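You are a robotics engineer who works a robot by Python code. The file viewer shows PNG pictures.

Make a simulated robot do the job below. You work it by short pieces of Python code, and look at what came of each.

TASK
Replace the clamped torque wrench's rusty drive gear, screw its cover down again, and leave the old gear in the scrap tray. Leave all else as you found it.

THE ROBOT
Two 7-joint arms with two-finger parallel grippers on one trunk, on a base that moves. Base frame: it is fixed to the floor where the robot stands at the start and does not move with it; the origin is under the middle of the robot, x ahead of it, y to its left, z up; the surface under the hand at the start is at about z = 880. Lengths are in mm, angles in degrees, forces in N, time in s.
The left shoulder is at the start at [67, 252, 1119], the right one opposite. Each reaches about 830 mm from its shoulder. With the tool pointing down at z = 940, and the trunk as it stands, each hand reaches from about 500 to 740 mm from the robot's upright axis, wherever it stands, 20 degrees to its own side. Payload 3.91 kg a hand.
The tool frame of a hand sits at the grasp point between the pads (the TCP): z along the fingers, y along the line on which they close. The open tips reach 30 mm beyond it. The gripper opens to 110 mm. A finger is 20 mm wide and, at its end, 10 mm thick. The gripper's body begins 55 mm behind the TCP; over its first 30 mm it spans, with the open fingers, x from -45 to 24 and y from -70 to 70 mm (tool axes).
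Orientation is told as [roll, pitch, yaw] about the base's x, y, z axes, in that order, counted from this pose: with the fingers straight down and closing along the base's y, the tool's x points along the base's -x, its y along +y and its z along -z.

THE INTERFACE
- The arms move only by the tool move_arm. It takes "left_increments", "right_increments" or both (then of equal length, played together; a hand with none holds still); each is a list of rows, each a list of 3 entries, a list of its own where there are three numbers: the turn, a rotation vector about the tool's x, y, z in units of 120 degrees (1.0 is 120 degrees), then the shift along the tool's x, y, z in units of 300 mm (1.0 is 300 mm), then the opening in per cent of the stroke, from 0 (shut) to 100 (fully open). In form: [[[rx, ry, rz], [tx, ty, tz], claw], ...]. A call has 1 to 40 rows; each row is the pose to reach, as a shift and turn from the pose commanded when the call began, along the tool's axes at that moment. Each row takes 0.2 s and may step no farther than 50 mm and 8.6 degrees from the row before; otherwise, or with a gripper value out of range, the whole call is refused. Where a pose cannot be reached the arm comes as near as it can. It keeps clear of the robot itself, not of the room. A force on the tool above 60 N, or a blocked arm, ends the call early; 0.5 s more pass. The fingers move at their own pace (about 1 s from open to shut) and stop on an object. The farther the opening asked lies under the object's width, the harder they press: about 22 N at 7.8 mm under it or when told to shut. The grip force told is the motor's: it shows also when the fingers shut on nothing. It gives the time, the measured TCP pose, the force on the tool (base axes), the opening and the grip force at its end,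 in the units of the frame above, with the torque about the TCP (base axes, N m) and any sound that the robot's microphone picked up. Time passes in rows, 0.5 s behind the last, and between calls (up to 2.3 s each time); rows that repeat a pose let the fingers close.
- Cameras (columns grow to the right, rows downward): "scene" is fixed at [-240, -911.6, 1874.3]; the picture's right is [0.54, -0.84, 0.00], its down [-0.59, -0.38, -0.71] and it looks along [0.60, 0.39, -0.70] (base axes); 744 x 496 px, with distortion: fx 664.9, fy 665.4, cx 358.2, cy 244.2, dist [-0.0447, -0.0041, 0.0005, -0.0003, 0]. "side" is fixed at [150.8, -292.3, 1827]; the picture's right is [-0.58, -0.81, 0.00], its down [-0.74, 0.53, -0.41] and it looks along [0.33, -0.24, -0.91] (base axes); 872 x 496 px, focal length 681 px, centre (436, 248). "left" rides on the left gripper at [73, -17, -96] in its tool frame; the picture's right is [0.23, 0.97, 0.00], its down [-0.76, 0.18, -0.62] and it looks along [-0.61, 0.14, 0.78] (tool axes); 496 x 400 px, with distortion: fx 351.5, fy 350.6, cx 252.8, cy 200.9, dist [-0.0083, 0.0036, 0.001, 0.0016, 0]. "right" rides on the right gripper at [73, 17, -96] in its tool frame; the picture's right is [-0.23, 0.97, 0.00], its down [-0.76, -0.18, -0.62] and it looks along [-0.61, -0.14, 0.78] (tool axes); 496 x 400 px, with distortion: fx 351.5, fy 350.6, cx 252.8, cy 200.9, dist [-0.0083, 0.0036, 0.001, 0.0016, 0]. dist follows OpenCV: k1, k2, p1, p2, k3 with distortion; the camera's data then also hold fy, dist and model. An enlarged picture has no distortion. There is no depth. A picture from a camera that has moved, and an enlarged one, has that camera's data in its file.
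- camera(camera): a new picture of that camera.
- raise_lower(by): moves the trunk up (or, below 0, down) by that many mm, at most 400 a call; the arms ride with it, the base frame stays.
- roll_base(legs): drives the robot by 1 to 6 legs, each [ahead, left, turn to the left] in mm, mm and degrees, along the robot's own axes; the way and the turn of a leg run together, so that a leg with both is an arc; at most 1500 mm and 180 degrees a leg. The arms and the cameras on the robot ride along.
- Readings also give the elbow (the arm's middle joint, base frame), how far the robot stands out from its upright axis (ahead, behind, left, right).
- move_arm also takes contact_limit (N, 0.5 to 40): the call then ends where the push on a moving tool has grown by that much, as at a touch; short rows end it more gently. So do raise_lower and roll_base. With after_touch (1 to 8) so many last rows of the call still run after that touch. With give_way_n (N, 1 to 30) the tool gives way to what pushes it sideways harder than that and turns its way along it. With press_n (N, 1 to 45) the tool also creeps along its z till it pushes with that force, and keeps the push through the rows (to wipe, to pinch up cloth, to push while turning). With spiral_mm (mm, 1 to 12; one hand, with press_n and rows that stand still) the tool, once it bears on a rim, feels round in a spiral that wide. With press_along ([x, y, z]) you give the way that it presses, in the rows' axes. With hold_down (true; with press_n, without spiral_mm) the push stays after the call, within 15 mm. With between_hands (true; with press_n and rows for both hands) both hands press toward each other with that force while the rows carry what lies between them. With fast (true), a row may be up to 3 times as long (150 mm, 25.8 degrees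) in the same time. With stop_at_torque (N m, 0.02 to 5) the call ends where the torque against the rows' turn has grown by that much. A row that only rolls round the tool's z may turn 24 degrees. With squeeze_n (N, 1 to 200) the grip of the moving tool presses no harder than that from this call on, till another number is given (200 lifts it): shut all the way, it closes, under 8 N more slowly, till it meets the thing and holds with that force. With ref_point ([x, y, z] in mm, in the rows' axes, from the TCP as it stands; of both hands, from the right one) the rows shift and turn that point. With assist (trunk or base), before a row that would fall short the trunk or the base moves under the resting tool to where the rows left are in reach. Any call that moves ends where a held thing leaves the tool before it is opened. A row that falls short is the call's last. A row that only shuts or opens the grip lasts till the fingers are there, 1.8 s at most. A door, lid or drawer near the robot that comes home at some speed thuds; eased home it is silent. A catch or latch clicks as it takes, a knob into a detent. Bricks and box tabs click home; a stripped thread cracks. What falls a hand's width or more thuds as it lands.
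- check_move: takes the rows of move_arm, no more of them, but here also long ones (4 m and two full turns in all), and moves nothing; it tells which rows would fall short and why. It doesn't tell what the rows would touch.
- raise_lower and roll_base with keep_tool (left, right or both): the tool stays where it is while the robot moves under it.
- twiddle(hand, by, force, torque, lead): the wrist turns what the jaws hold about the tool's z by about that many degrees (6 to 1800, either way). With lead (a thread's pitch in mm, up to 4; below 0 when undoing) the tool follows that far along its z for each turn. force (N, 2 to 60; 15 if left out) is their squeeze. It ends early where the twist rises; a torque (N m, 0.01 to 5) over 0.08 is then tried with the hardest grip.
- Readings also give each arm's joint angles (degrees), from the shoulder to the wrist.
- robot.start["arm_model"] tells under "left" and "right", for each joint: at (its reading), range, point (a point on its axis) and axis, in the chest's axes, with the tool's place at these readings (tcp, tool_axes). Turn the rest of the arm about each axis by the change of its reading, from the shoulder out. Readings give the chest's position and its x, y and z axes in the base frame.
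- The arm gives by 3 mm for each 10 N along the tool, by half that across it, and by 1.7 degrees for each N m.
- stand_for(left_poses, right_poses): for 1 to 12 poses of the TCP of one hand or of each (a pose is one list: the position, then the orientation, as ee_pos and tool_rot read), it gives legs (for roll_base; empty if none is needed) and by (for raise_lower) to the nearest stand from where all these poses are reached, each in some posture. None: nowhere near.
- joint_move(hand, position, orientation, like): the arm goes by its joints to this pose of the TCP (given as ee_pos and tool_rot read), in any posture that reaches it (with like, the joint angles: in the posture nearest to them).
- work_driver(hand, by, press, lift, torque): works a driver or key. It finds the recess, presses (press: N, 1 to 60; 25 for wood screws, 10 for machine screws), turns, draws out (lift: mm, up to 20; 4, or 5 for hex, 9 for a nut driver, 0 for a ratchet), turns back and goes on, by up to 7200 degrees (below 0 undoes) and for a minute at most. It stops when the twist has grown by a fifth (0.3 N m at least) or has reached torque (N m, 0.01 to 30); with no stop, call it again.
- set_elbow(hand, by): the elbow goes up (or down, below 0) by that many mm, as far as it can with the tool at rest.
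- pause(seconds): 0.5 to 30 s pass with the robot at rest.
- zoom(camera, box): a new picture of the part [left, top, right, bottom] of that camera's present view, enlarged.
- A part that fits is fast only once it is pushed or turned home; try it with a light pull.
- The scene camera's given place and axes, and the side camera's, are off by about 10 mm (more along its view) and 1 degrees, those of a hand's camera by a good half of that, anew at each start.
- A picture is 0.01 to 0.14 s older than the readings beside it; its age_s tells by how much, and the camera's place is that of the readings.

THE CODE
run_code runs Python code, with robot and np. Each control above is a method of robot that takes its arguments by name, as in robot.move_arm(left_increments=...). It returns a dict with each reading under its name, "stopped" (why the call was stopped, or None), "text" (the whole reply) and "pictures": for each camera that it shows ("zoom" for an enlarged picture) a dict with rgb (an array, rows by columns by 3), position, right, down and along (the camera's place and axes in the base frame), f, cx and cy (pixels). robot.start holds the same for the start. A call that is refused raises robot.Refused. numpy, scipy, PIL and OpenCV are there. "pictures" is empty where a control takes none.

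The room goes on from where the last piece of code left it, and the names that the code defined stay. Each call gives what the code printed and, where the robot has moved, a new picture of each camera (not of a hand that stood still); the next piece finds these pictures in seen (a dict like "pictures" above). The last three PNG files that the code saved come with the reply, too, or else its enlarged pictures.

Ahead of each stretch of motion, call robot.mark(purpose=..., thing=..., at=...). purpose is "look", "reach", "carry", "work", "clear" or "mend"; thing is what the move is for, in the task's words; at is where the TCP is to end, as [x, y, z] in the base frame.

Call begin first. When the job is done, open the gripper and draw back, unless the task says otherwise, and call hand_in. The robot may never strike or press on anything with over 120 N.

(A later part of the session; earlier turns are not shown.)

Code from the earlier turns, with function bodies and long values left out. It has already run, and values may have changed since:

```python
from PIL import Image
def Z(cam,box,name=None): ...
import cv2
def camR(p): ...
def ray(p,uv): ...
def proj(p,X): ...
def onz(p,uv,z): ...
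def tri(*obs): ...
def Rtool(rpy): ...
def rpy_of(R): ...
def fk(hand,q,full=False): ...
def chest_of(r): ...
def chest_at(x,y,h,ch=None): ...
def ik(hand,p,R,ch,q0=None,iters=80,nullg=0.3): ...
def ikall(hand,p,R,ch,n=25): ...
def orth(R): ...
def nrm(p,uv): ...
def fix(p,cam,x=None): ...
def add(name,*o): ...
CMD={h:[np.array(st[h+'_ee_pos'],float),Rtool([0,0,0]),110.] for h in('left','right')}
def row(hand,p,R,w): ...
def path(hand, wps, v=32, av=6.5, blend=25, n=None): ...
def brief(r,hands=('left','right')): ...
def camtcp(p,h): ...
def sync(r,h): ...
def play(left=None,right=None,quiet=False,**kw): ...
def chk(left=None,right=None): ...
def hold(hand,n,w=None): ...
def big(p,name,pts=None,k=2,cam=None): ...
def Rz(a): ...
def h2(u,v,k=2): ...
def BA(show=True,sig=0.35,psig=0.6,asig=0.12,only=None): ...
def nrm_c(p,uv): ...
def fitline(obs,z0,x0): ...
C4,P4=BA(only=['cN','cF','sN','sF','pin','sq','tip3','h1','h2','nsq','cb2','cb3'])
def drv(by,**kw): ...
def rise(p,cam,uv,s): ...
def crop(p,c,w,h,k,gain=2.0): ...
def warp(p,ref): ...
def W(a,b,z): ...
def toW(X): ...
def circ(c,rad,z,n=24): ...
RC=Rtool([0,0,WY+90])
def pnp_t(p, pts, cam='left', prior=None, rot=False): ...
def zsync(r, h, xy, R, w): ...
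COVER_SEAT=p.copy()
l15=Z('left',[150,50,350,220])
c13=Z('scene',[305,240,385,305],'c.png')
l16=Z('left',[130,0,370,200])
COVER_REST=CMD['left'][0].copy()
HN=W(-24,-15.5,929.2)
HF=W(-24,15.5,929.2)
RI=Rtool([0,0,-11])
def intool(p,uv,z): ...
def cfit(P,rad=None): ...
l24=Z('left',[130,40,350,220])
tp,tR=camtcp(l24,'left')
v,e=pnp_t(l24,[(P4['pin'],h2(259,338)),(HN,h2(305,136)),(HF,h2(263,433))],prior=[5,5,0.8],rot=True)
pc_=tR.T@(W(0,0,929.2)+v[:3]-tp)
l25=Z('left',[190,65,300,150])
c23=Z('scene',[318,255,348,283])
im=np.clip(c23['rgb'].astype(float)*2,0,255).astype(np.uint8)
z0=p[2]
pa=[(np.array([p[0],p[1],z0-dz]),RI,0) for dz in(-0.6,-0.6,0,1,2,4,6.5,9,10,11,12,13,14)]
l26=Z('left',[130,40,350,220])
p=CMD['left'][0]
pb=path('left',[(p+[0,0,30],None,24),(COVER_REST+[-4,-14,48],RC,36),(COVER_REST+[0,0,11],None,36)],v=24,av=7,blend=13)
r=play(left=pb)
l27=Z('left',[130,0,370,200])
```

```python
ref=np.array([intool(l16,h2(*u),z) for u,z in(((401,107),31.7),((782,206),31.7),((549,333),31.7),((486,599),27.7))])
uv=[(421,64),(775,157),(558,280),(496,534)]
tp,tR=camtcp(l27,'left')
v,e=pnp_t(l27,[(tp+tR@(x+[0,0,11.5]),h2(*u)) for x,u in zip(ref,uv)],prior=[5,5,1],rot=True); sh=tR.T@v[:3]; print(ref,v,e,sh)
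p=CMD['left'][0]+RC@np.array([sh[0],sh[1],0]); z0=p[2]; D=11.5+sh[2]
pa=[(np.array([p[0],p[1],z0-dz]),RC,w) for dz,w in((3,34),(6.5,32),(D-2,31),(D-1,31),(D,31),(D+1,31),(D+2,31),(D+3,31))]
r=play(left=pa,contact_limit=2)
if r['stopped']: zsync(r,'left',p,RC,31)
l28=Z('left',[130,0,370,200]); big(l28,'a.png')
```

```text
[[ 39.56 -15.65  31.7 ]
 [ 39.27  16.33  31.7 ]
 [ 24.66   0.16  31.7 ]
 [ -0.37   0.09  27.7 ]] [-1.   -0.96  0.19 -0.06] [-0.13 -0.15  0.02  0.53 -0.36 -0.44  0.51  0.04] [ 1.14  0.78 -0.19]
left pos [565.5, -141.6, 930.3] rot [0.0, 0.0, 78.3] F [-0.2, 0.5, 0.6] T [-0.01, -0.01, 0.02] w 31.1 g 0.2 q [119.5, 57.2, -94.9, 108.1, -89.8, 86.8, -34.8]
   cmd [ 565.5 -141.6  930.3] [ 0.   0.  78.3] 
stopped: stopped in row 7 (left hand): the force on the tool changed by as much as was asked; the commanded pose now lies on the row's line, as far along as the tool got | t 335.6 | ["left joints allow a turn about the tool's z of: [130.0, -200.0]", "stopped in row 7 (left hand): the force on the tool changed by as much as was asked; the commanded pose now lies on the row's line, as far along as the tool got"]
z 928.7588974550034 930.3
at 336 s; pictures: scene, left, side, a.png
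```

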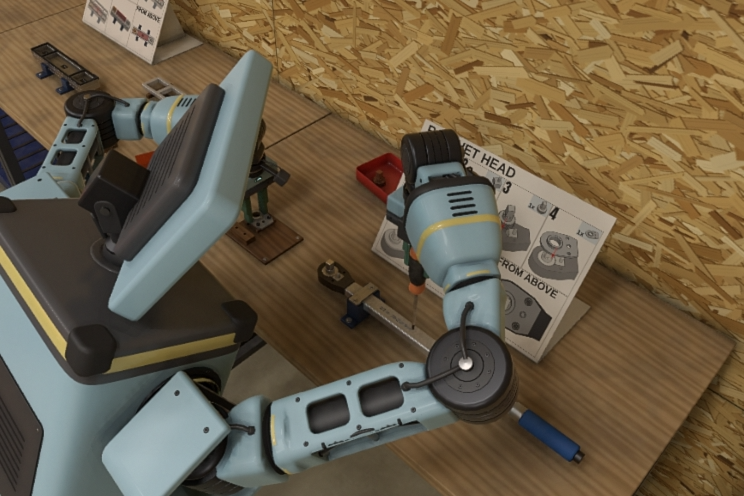

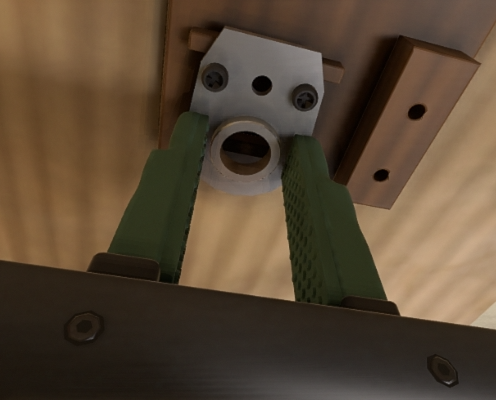

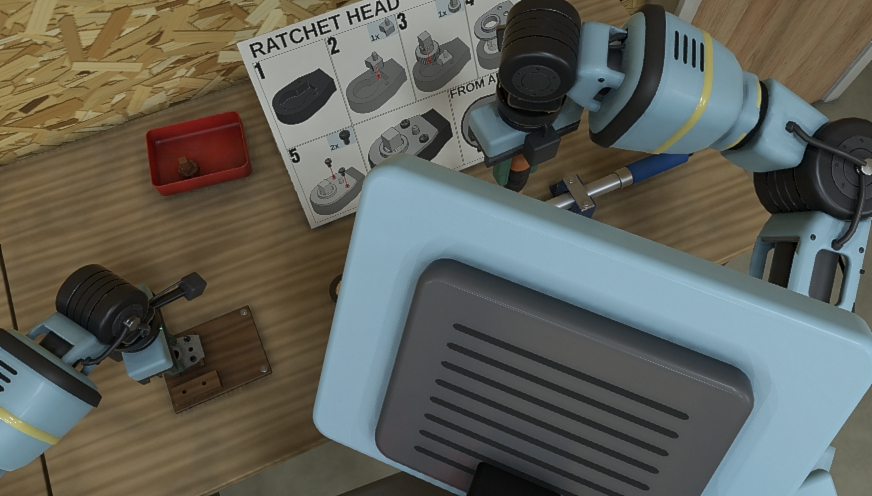

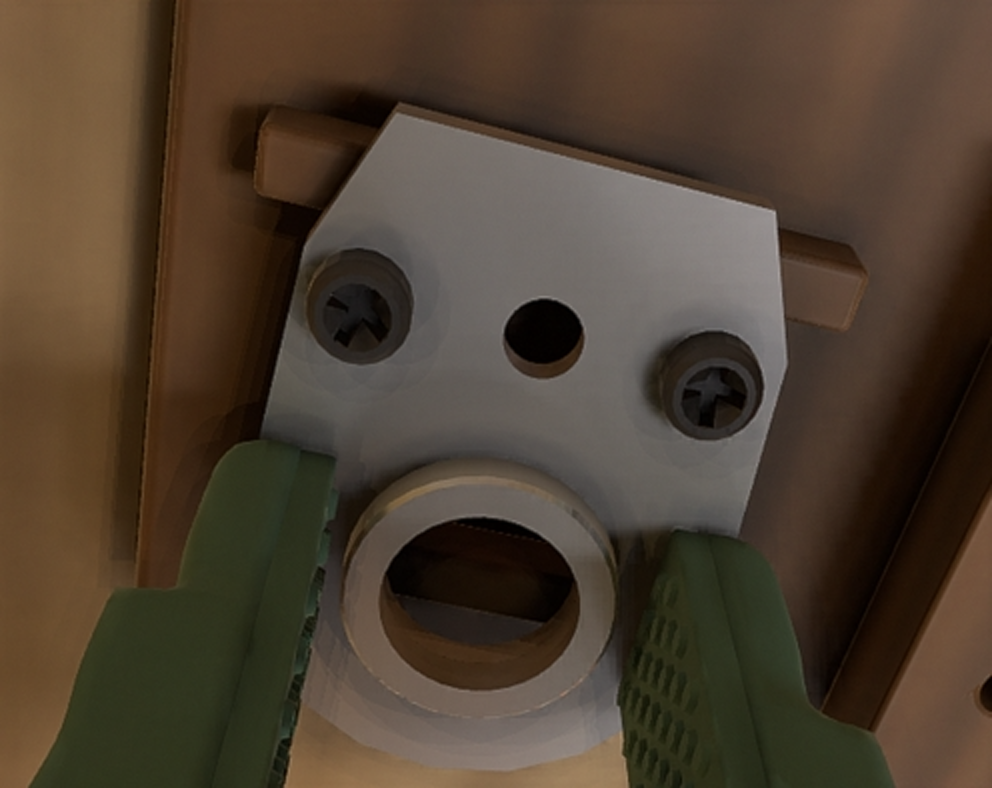

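```python
p=CMD['left'][0]+RC@np.array([-0.4,-0.35,-0.1])
r=play(left=[(p,RC,0)]*3)
pS=COVER_SEAT+np.array([0.2,0.3,28])
robot.mark(purpose='carry',thing='cover',at=list(COVER_SEAT))
pa=[(p+[0,0,2],RC,0),(p+[0,0,8],RC,0)]; keep=CMD['left']; CMD['left']=[pa[-1][0],RC,0]
pa+=path('left',[(p+[-2,-8,52],None,None),(pS+[2,9,15],None,None),(pS+[0,0,3],None,None)],v=22,blend=12)+[(pS,RC,0)]; CMD['left']=keep
print([toW(x[0]).round(0).tolist() for x in pa])
r=play(left=pa)
l29=Z('left',[130,0,370,200]); big(l29,'a.png'); c26=Z('scene',[305,235,385,305],'b.png')
```

```text
left pos [565.6, -141.5, 930.4] rot [0.0, 0.1, 78.3] F [0.3, -0.6, 0.0] T [-0.07, 0.02, -0.02] w 25.3 g 22.2 q [119.5, 57.2, -94.9, 108.0, -89.8, 86.8, -34.8]
   cmd [ 566.05 -140.28  929.63] [ 0.    0.   78.32] 
stopped: None | t 336.6 | ["left joints allow a turn about the tool's z of: [130.0, -200.0]"]
[[256.0, 18.0, 932.0], [256.0, 18.0, 938.0], [255.0, 18.0, 945.0], [251.0, 18.0, 964.0], [244.0, 17.0, 980.0], [225.0, 16.0, 984.0], [205.0, 14.0, 986.0], [184.0, 13.0, 988.0], [164.0, 11.0, 991.0], [143.0, 9.0, 993.0], [123.0, 8.0, 995.0], [103.0, 6.0, 997.0], [82.0, 5.0, 999.0], [62.0, 3.0, 1001.0], [41.0, 1.0, 1003.0], [21.0, -0.0, 1006.0], [5.0, -1.0, 1001.0], [-0.0, -1.0, 995.0], [-0.0, -1.0, 992.0]]
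left pos [494.1, -388.1, 991.4] rot [0.0, 0.0, 78.3] F [0.4, 0.5, -0.3] T [0.06, 0.02, -0.02] w 25.3 g 21.9 q [123.9, 18.8, -90.3, 95.3, -83.5, 91.4, -9.1]
   cmd [ 495.05 -387.55  991.82] [ 0.    0.   78.32] 
stopped: None | t 340.8 | ["left joints allow a turn about the tool's z of: [160.0, -180.0]"]
at 341 s; pictures: scene, left, side, a.png, b.png
```

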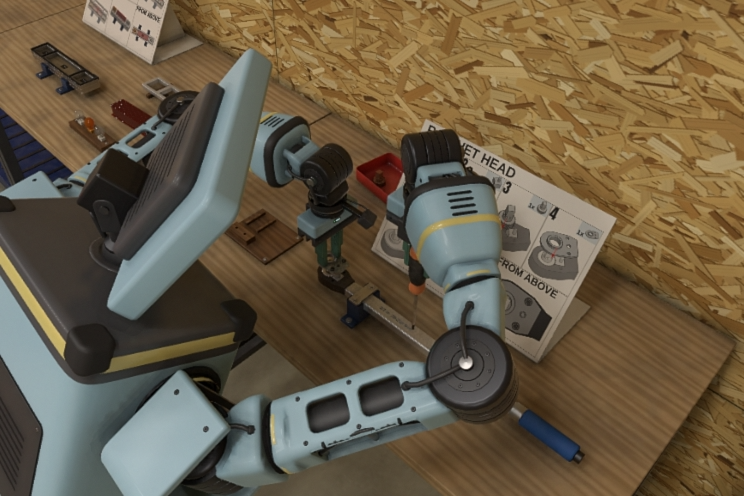

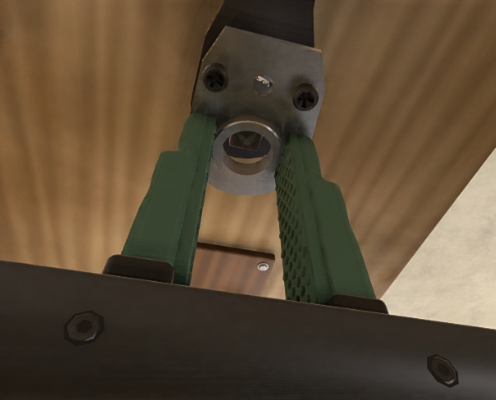

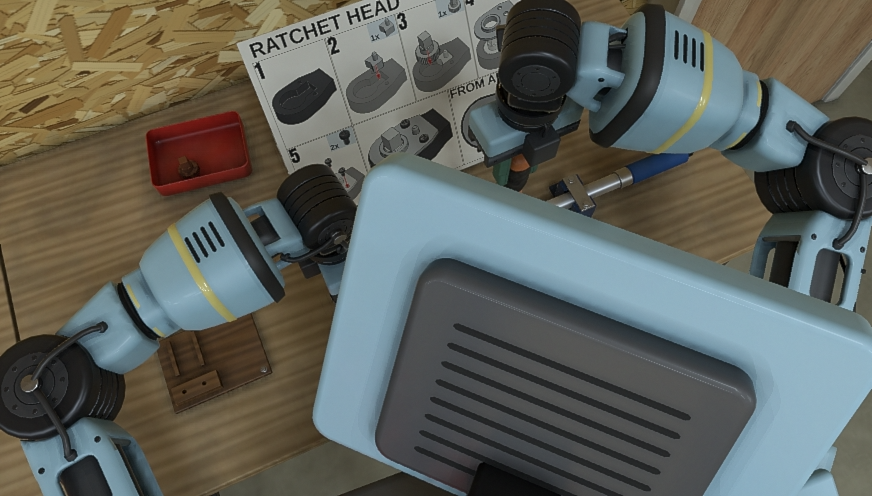

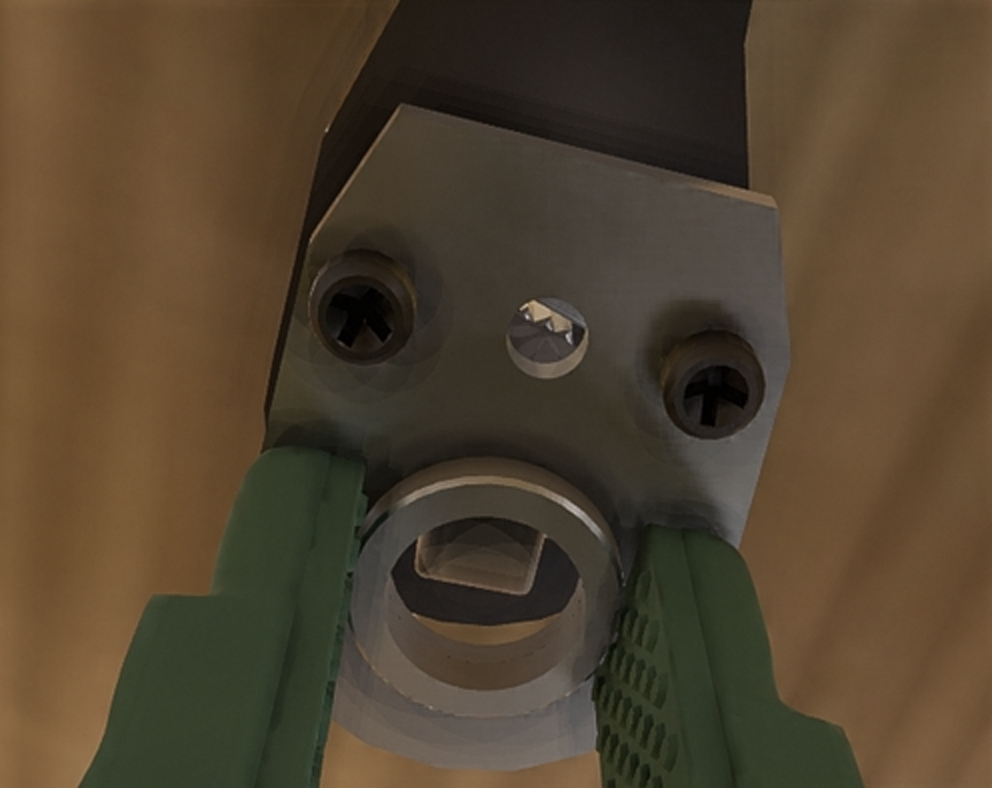

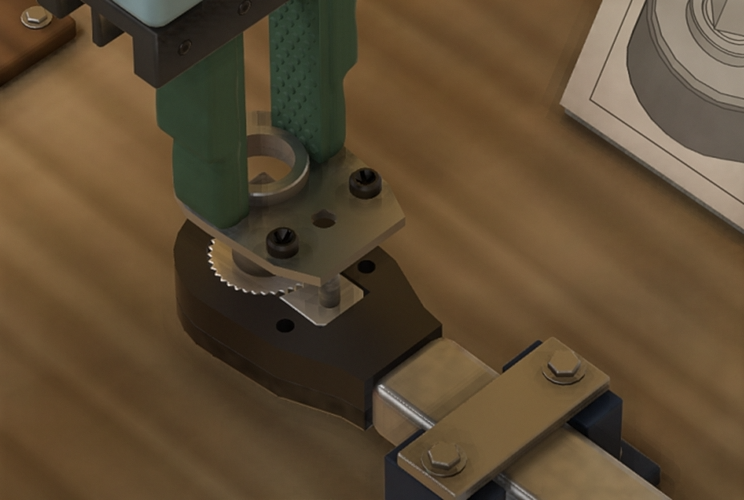

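```python
tp,tR=camtcp(l29,'left'); print(tp)
A=intool(l29,h2(413,575),39.8);B=intool(l29,h2(529,597),39.8); print(A,B,'sq centre',(A+B)/2+[6.35,0,0])
for n,u,z in(('collar',(484,602),27.7),('pinhole',(547,337),31.7),('sF',(361,315),28),('sN',(713,394),28)): print(n,intool(l29,h2(*u),z))
print('ref 14 up', intool(l15,h2(399,526),25.9),intool(l15,h2(540,554),25.9),intool(l15,h2(484,473),27.7))
qs=fix(c26,'scene')
for n,u,X in(('sN',(283,236),P4['sN']),('sF',(365,177),P4['sF']),('pinhole',(323,218),P4['pin']-[0,0,6.7])): print(n,toW(onz(qs,u,X[2]+28))-toW(X))
qs=fix(c13,'scene')
for n,u,X in(('sN',(277,254),P4['sN']),('sF',(365,191),P4['sF']),('pinhole',(321,235),P4['pin']-[0,0,6.7])): print('ref',n,toW(onz(qs,u,X[2]+14))-toW(X))
```

```text
[ 494.21 -384.98  992.72]
[-6.3  -6.61 39.8 ] [-6.14  5.88 39.8 ] sq centre [ 0.13 -0.36 39.8 ]
collar [-0.74 -0.03 27.7 ]
pinhole [24.28  0.07 31.7 ]
sF [ 23.89 -16.01  28.  ]
sN [23.97 14.97 28.  ]
ref 14 up [-5.81 -5.81 25.9 ] [-5.87  6.14 25.9 ] [-0.38  0.13 27.7 ]
sN [-0.27 -0.07 28.  ]
sF [ 0.   -0.09 28.  ]
pinhole [ 0.48 -0.9  28.  ]
ref sN [-0.07  0.02 14.  ]
ref sF [ 0.   -0.06 14.  ]
ref pinhole [ 0.32 -0.71 14.  ]
at 341 s; pictures: none, as the robot has not moved
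```

```python
p=CMD['left'][0]+RC@np.array([0,-0.2,0]); z0=p[2]
pa=[(np.array([p[0],p[1],z0-dz]),RC,0) for dz in(2,4,6,9,12,14)]
r=play(left=pa,contact_limit=2.5)
if r['stopped']: zsync(r,'left',p,RC,0)
l30=Z('left',[150,50,350,220]); big(l30,'a.png'); c27=Z('scene',[305,240,385,305],'b.png')
```

```text
left pos [496.1, -386.8, 987.0] rot [0.0, 0.0, 78.3] F [-0.6, -0.2, 0.0] T [0.0, 0.04, 0.02] w 25.3 g 22.0 q [123.5, 18.9, -90.5, 95.3, -83.9, 91.1, -9.2]
   cmd [ 496.1 -386.8  987. ] [ 0.   0.  78.3] 
stopped: stopped in row 4 (left hand): the force on the tool changed by as much as was asked; the commanded pose now lies on the row's line, as far along as the tool got | t 342.0 | ["left joints allow a turn about the tool's z of: [160.0, -180.0]", "stopped in row 4 (left hand): the force on the tool changed by as much as was asked; the commanded pose now lies on the row's line, as far along as the tool got"]
z 988.6724525571783 987.0
at 342 s; pictures: scene, left, side, a.png, b.png
```

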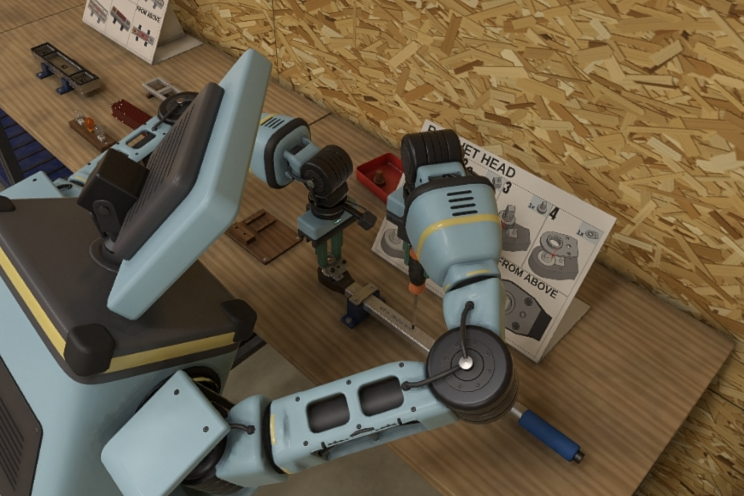

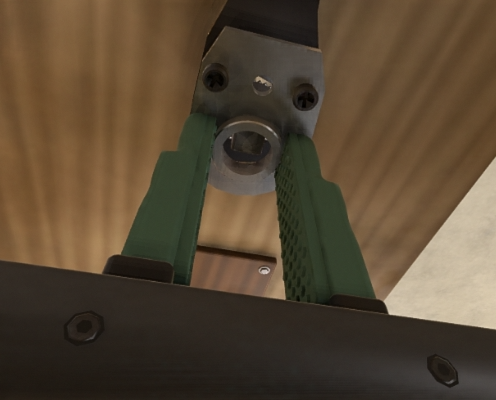

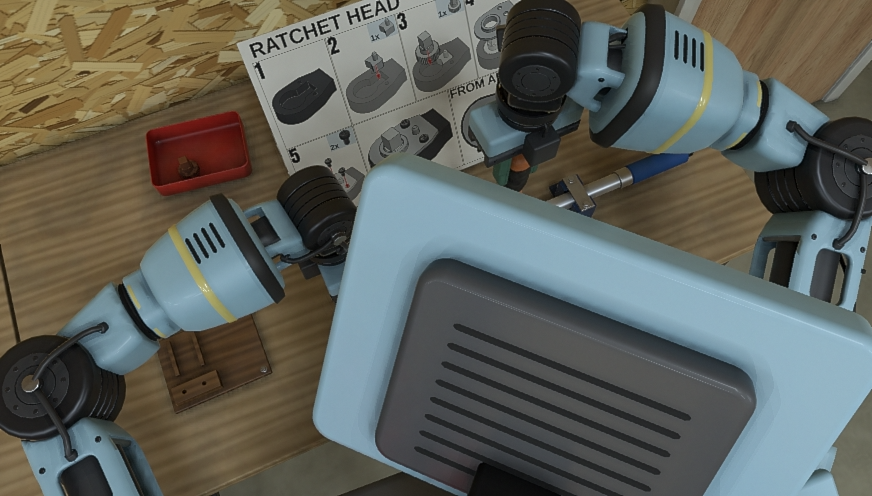

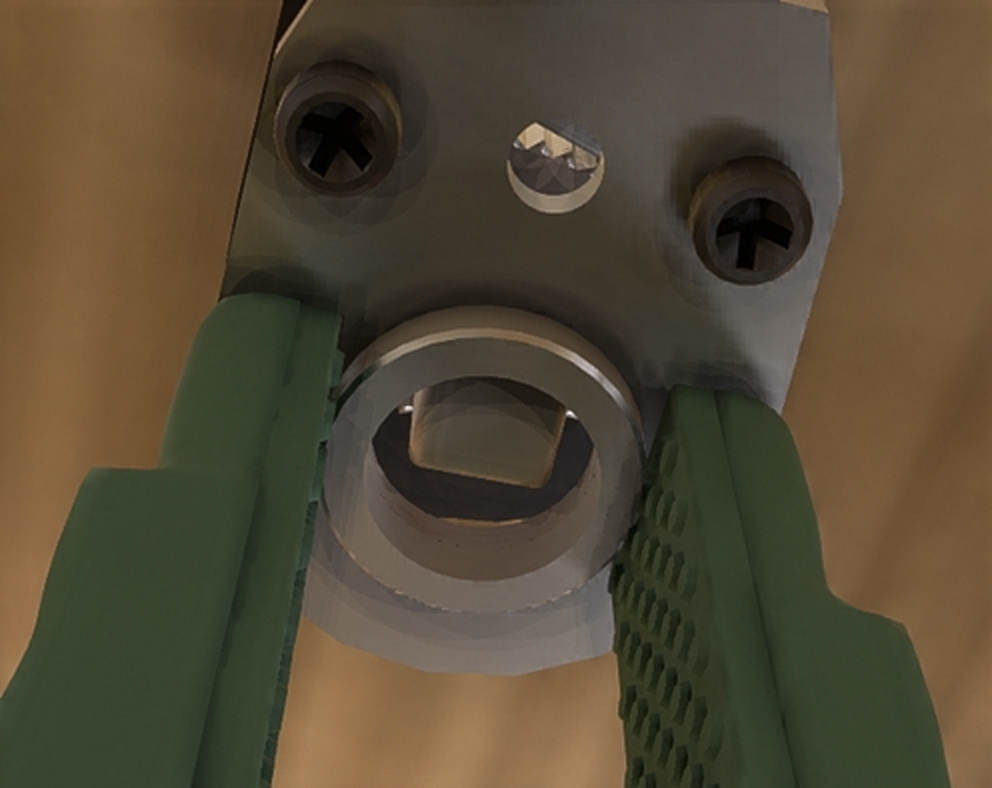

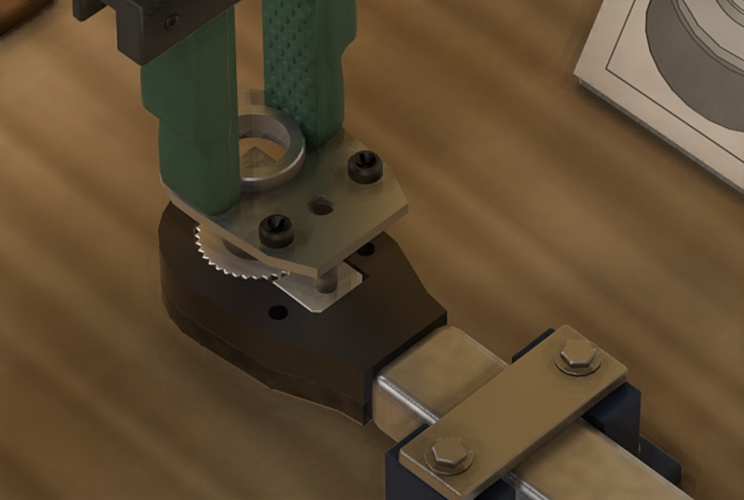

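```python
l31=Z('left',[212,105,282,175]); im=np.clip(cv2.resize(l31['rgb'],None,fx=2,fy=2,interpolation=cv2.INTER_CUBIC).astype(float)*1.8,0,255).astype(np.uint8); Image.fromarray(im).save('a.png')
A=intool(l30,h2(407,465),34.9);B=intool(l30,h2(547,490),34.9); print(A,B,'sq centre',(A+B)/2+[6.35,0,0])
print('bore top',cfit([intool(l30,h2(*u),27.7) for u in[(484,377),(369,478),(596,478),(484,580),(402,406),(566,408),(400,548),(565,550)]]))
qs=fix(c27,'scene')
for n,u,X in(('sN',(277,224),P4['sN']),('sF',(365,161),P4['sF'])): print(n,toW(onz(qs,u,X[2]+23))-toW(X))
```

```text
[-5.29 -5.69 34.9 ] [-4.99  6.7  34.9 ] sq centre [ 1.21  0.5  34.9 ]
bore top (array([-1.32,  0.25,  9.48]), np.float64(0.21267212270072733))
sN [ 1.07  1.36 23.  ]
sF [ 1.23  1.26 23.  ]
at 342 s; pictures: a.png
```

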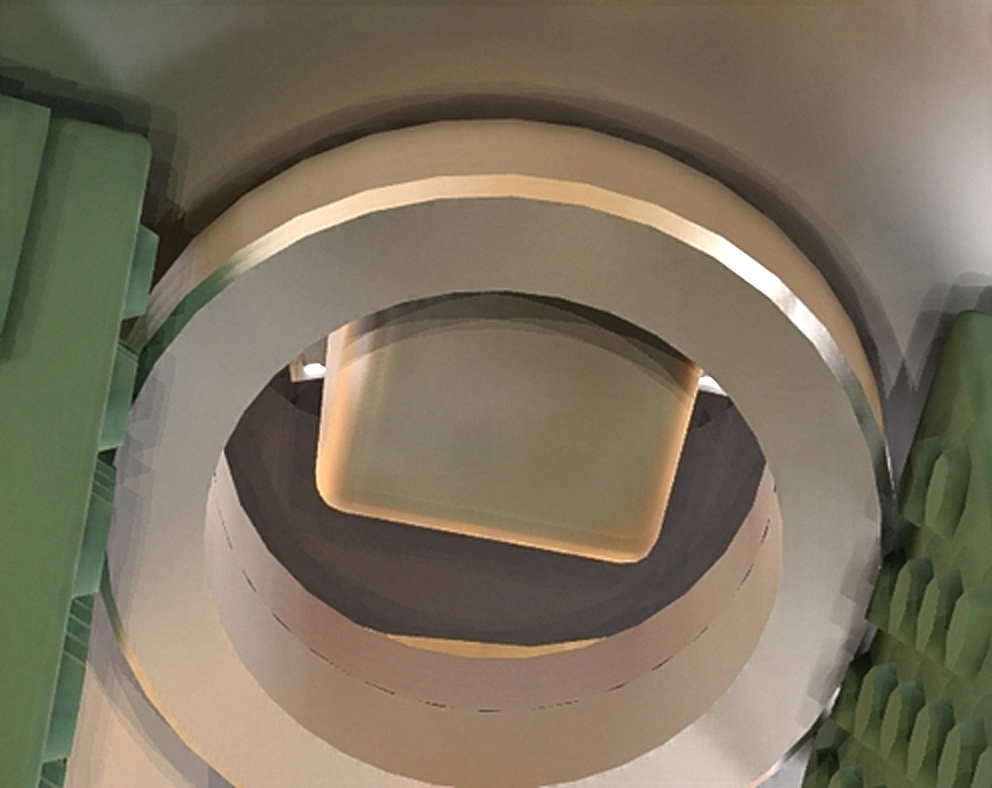

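```python
bb=cfit([intool(l31,h2(*u),34.7) for u in[(225,458),(243,520),(278,570),(330,610),(400,640),(480,657),(560,655),(640,630),(700,590),(745,530),(765,465)]]); print(bb)
A=intool(l31,h2(312,508),34.7);B=intool(l31,h2(646,567),34.7); print(A,B,(A+B)/2+[6.35,0,0])
```

```text
(array([-0.48,  0.04,  9.72]), np.float64(0.18360921922200113))
[-5.2  -5.63 34.7 ] [-4.89  6.48 34.7 ] [ 1.3   0.43 34.7 ]
at 342 s; pictures: none, as the robot has not moved
```

```python
p=CMD['left'][0]+RC@np.array([1.55,0.35,0]); z0=p[2]
pa=[(np.array([p[0],p[1],z0-dz]),RC,0) for dz in(-0.6,-0.6,0.3,1.5,3.5,6,8.5,10)]
r=play(left=pa,contact_limit=2.5)
if r['stopped']: zsync(r,'left',p,RC,0)
l32=Z('left',[150,50,350,220]); big(l32,'a.png'); c28=Z('scene',[305,240,385,305],'b.png')
```

```text
left pos [492.7, -387.3, 977.6] rot [0.0, 0.0, 78.3] F [0.6, -0.3, -0.8] T [0.02, 0.0, 0.0] w 25.3 g 22.4 q [122.7, 18.8, -91.0, 95.6, -84.7, 90.4, -8.9]
   cmd [ 494.59 -389.03  977.84] [ 0.    0.   78.32] 
stopped: None | t 343.9 | ["left joints allow a turn about the tool's z of: [160.0, -180.0]"]
at 344 s; pictures: scene, left, side, a.png, b.png
```

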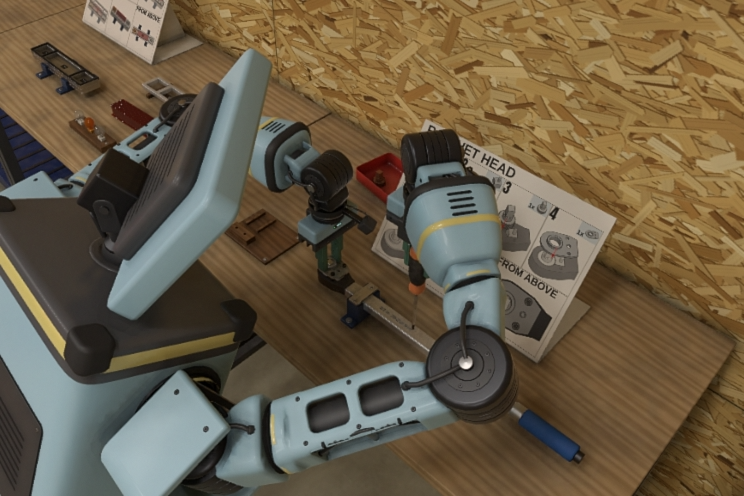

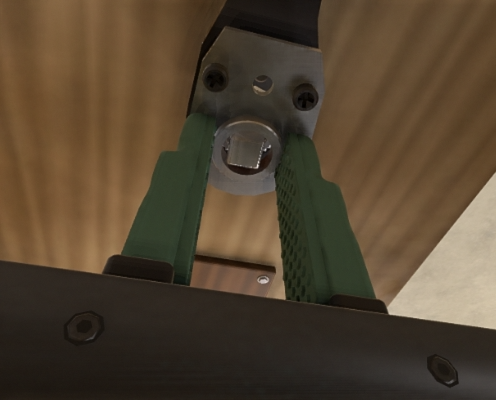

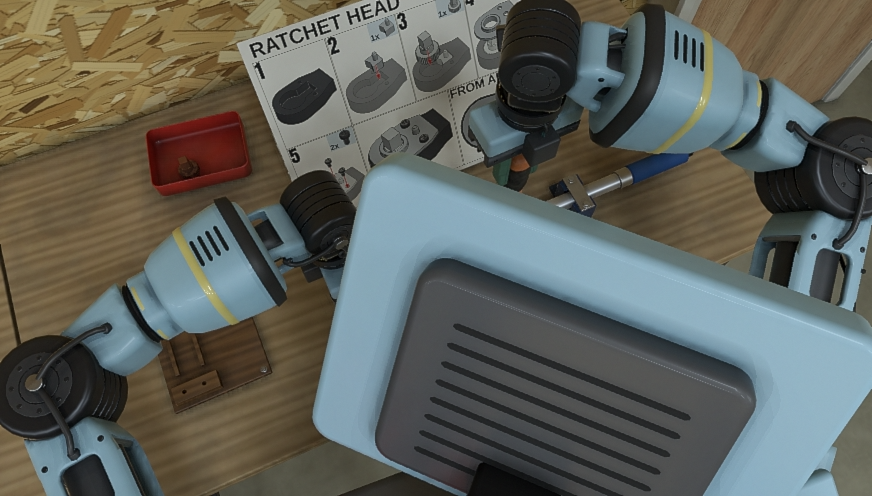

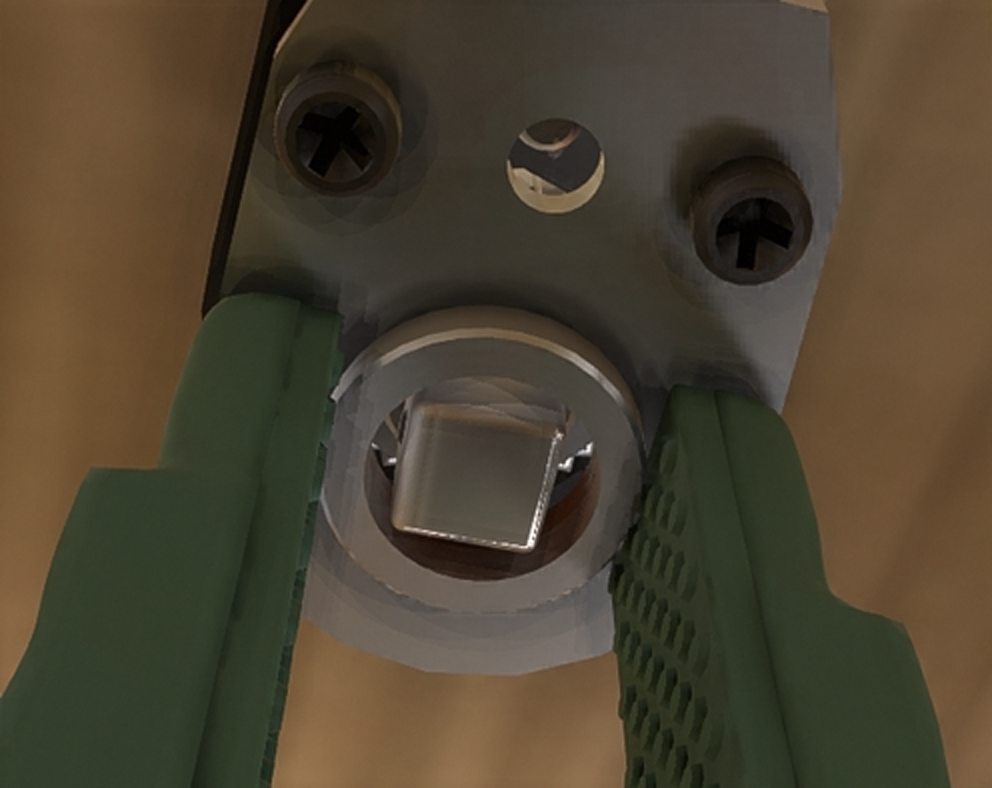

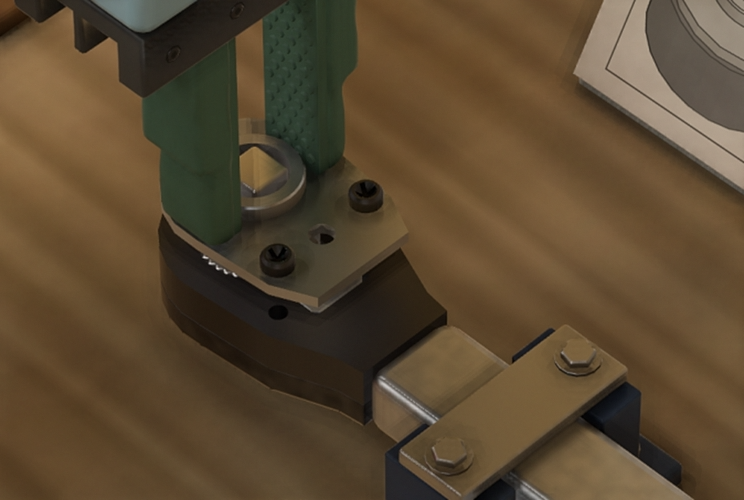

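```python
p=CMD['left'][0]+RC@np.array([0.15,-0.3,0]); z0=p[2]
pa=[(np.array([p[0],p[1],z0-dz]),RC,0) for dz in(1.5,3,4.2,5.4,6.6,7.8,9,10.5,12,13,14,15,16,17)]
r=play(left=pa,contact_limit=3)
if r['stopped']: zsync(r,'left',p,RC,0)
l33=Z('left',[150,50,350,220]); big(l33,'a.png'); c29=Z('scene',[305,240,385,305],'b.png')
```

```text
left pos [494.5, -388.7, 963.0] rot [0.0, 0.1, 78.3] F [0.3, -0.7, 0.6] T [-0.03, -0.03, -0.02] w 25.3 g 22.0 q [121.3, 18.8, -91.8, 95.5, -86.1, 89.2, -8.9]
   cmd [ 494.5 -388.7  963. ] [-0.   0.1 78.3] 
stopped: stopped in row 14 (left hand): the force on the tool changed by as much as was asked; the commanded pose now lies on the row's line, as far along as the tool got | t 347.4 | ["left joints allow a turn about the tool's z of: [160.0, -180.0]", "stopped in row 14 (left hand): the force on the tool changed by as much as was asked; the commanded pose now lies on the row's line, as far along as the tool got"]
z 964.5708945672974 963.0
at 347 s; pictures: scene, left, side, a.png, b.png
```

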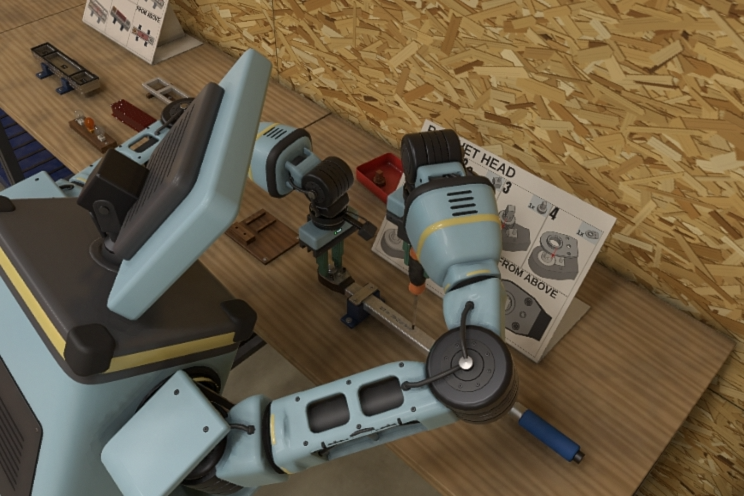

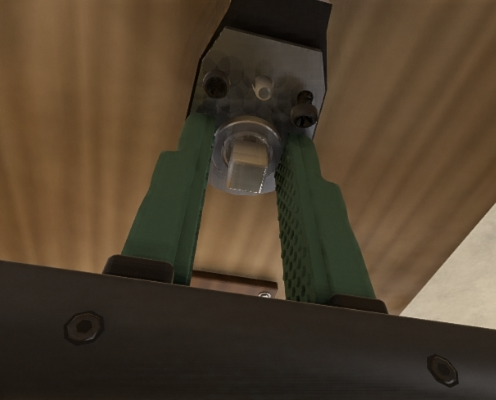

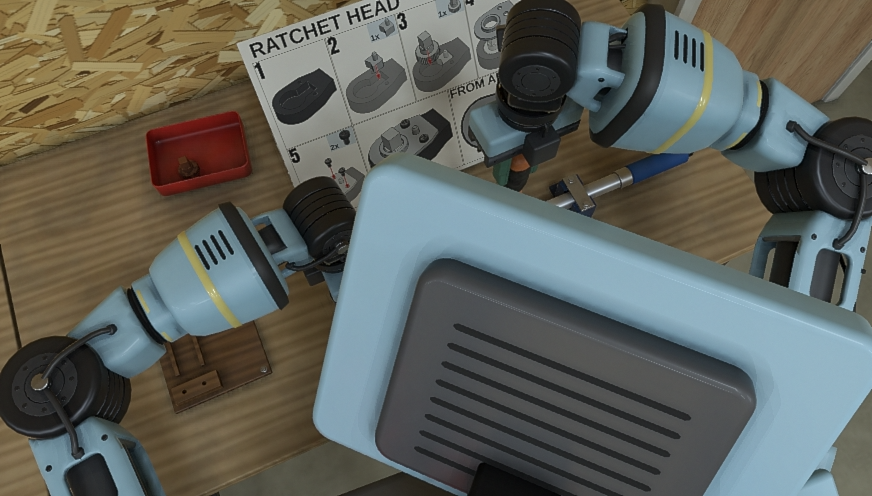

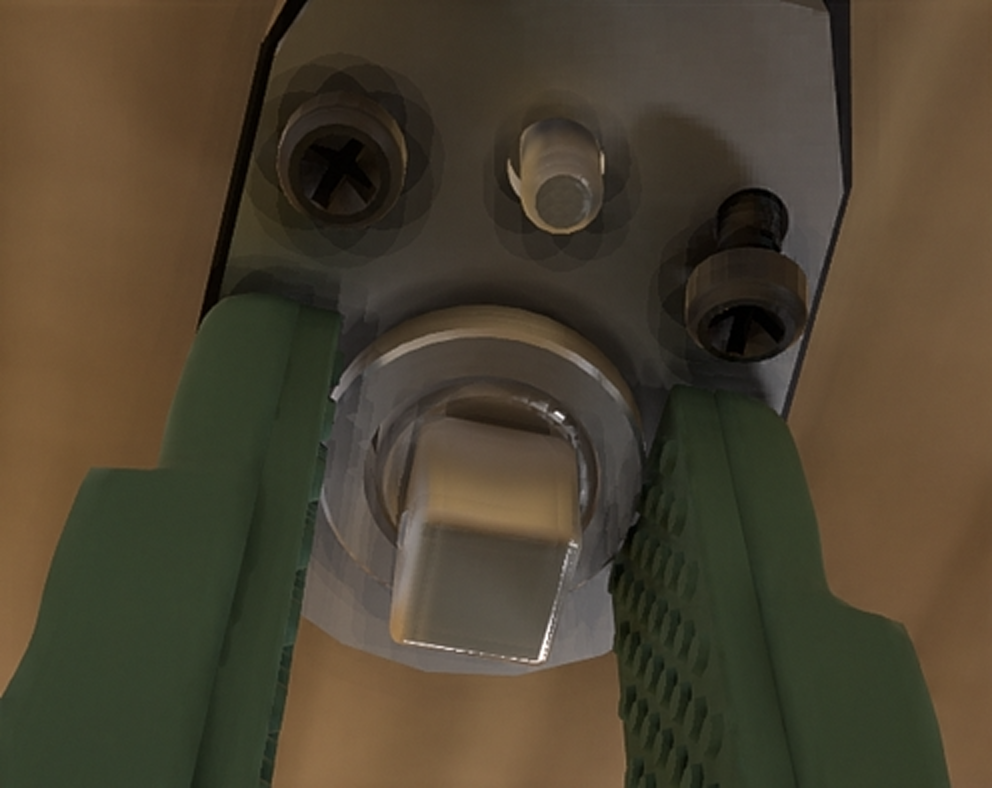

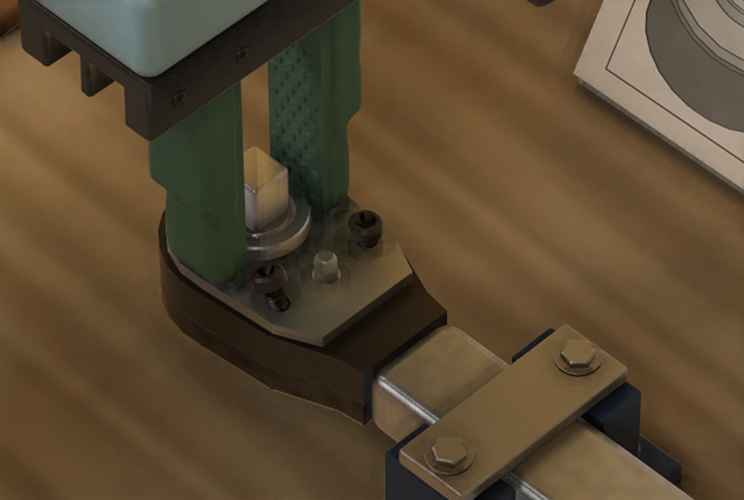

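```python
print(tri((fix(c29,'scene'),(266,271)),(fix(l33,'left'),h2(745,333)))[0]-P4['sN'])
p=CMD['left'][0]+RC@np.array([-0.8,-0.1,-0.15])
robot.mark(purpose='work',thing='cover',at=list(p))
r=play(left=[(p,RC,0)]*2)
l34=Z('left',[150,50,350,220]); big(l34,'a.png'); c30=Z('scene',[315,255,350,287],'b.png')
```

```text
[-0.44  4.37  6.8 ]
left pos [494.2, -388.6, 963.5] rot [0.0, 0.0, 78.3] F [-0.1, -0.1, -0.4] T [-0.01, 0.02, 0.01] w 25.3 g 22.1 q [121.4, 18.8, -91.8, 95.5, -86.1, 89.3, -8.9]
   cmd [ 495.11 -388.48  963.94] [ 0.    0.   78.32] 
stopped: None | t 348.1 | ["left joints allow a turn about the tool's z of: [160.0, -180.0]"]
at 349 s; pictures: scene, side, a.png, b.png
```

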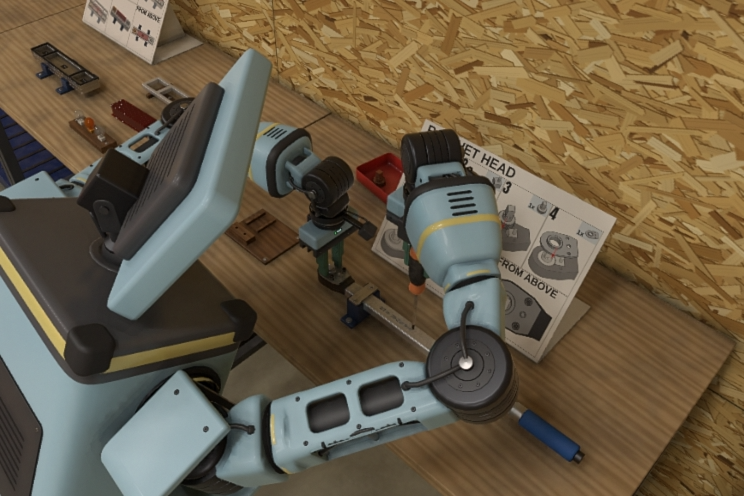

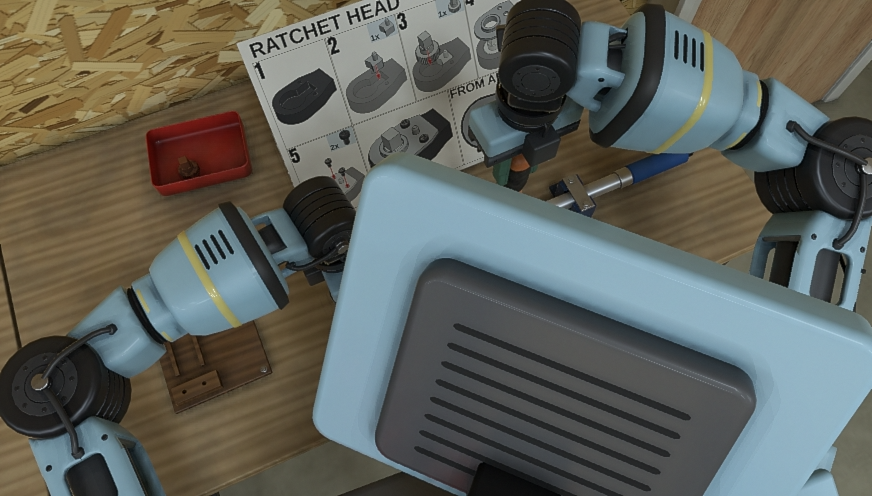

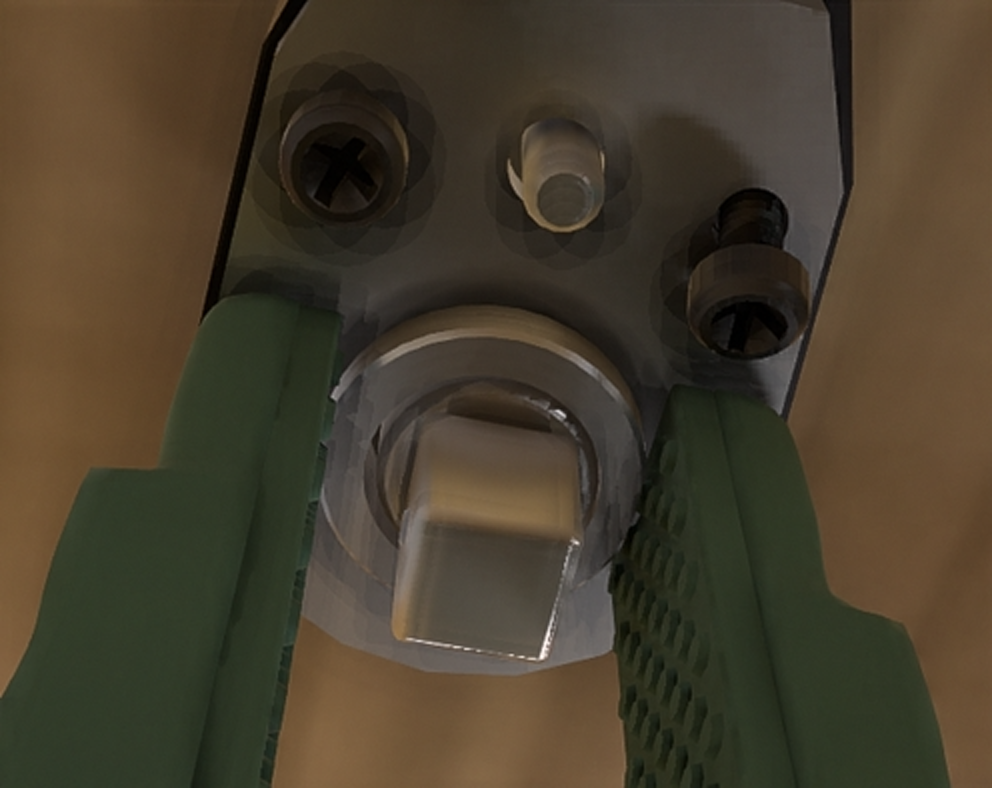

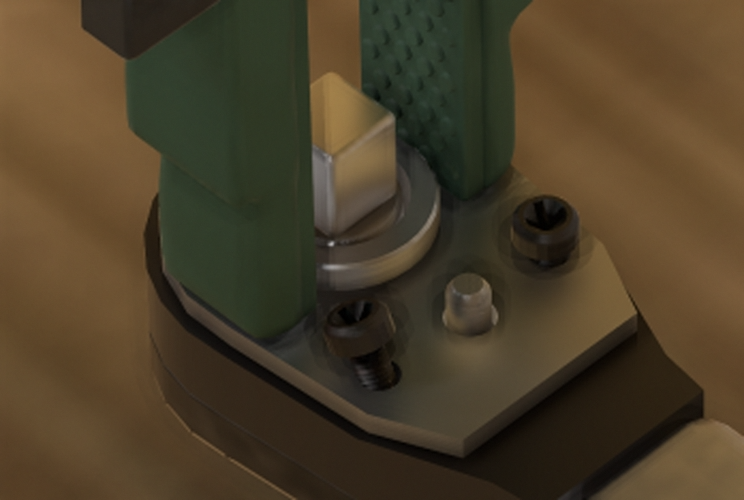

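```python
p=CMD['left'][0]+RC@np.array([-0.6,0.1,0])
r=play(left=[(p,RC,0)]*2)
l35=Z('left',[150,50,350,220]); big(l35,'a.png'); c31=Z('scene',[315,255,350,287],'b.png')
```

```text
left pos [493.9, -387.3, 964.1] rot [0.0, 0.0, 78.3] F [0.2, 0.9, -1.0] T [0.0, -0.01, 0.01] w 25.3 g 22.1 q [121.3, 18.9, -91.8, 95.8, -86.1, 89.3, -8.8]
   cmd [ 495.13 -387.87  963.94] [ 0.    0.   78.32] 
stopped: None | t 349.0 | ["left joints allow a turn about the tool's z of: [160.0, -180.0]"]
at 349 s; pictures: scene, side, a.png, b.png
```

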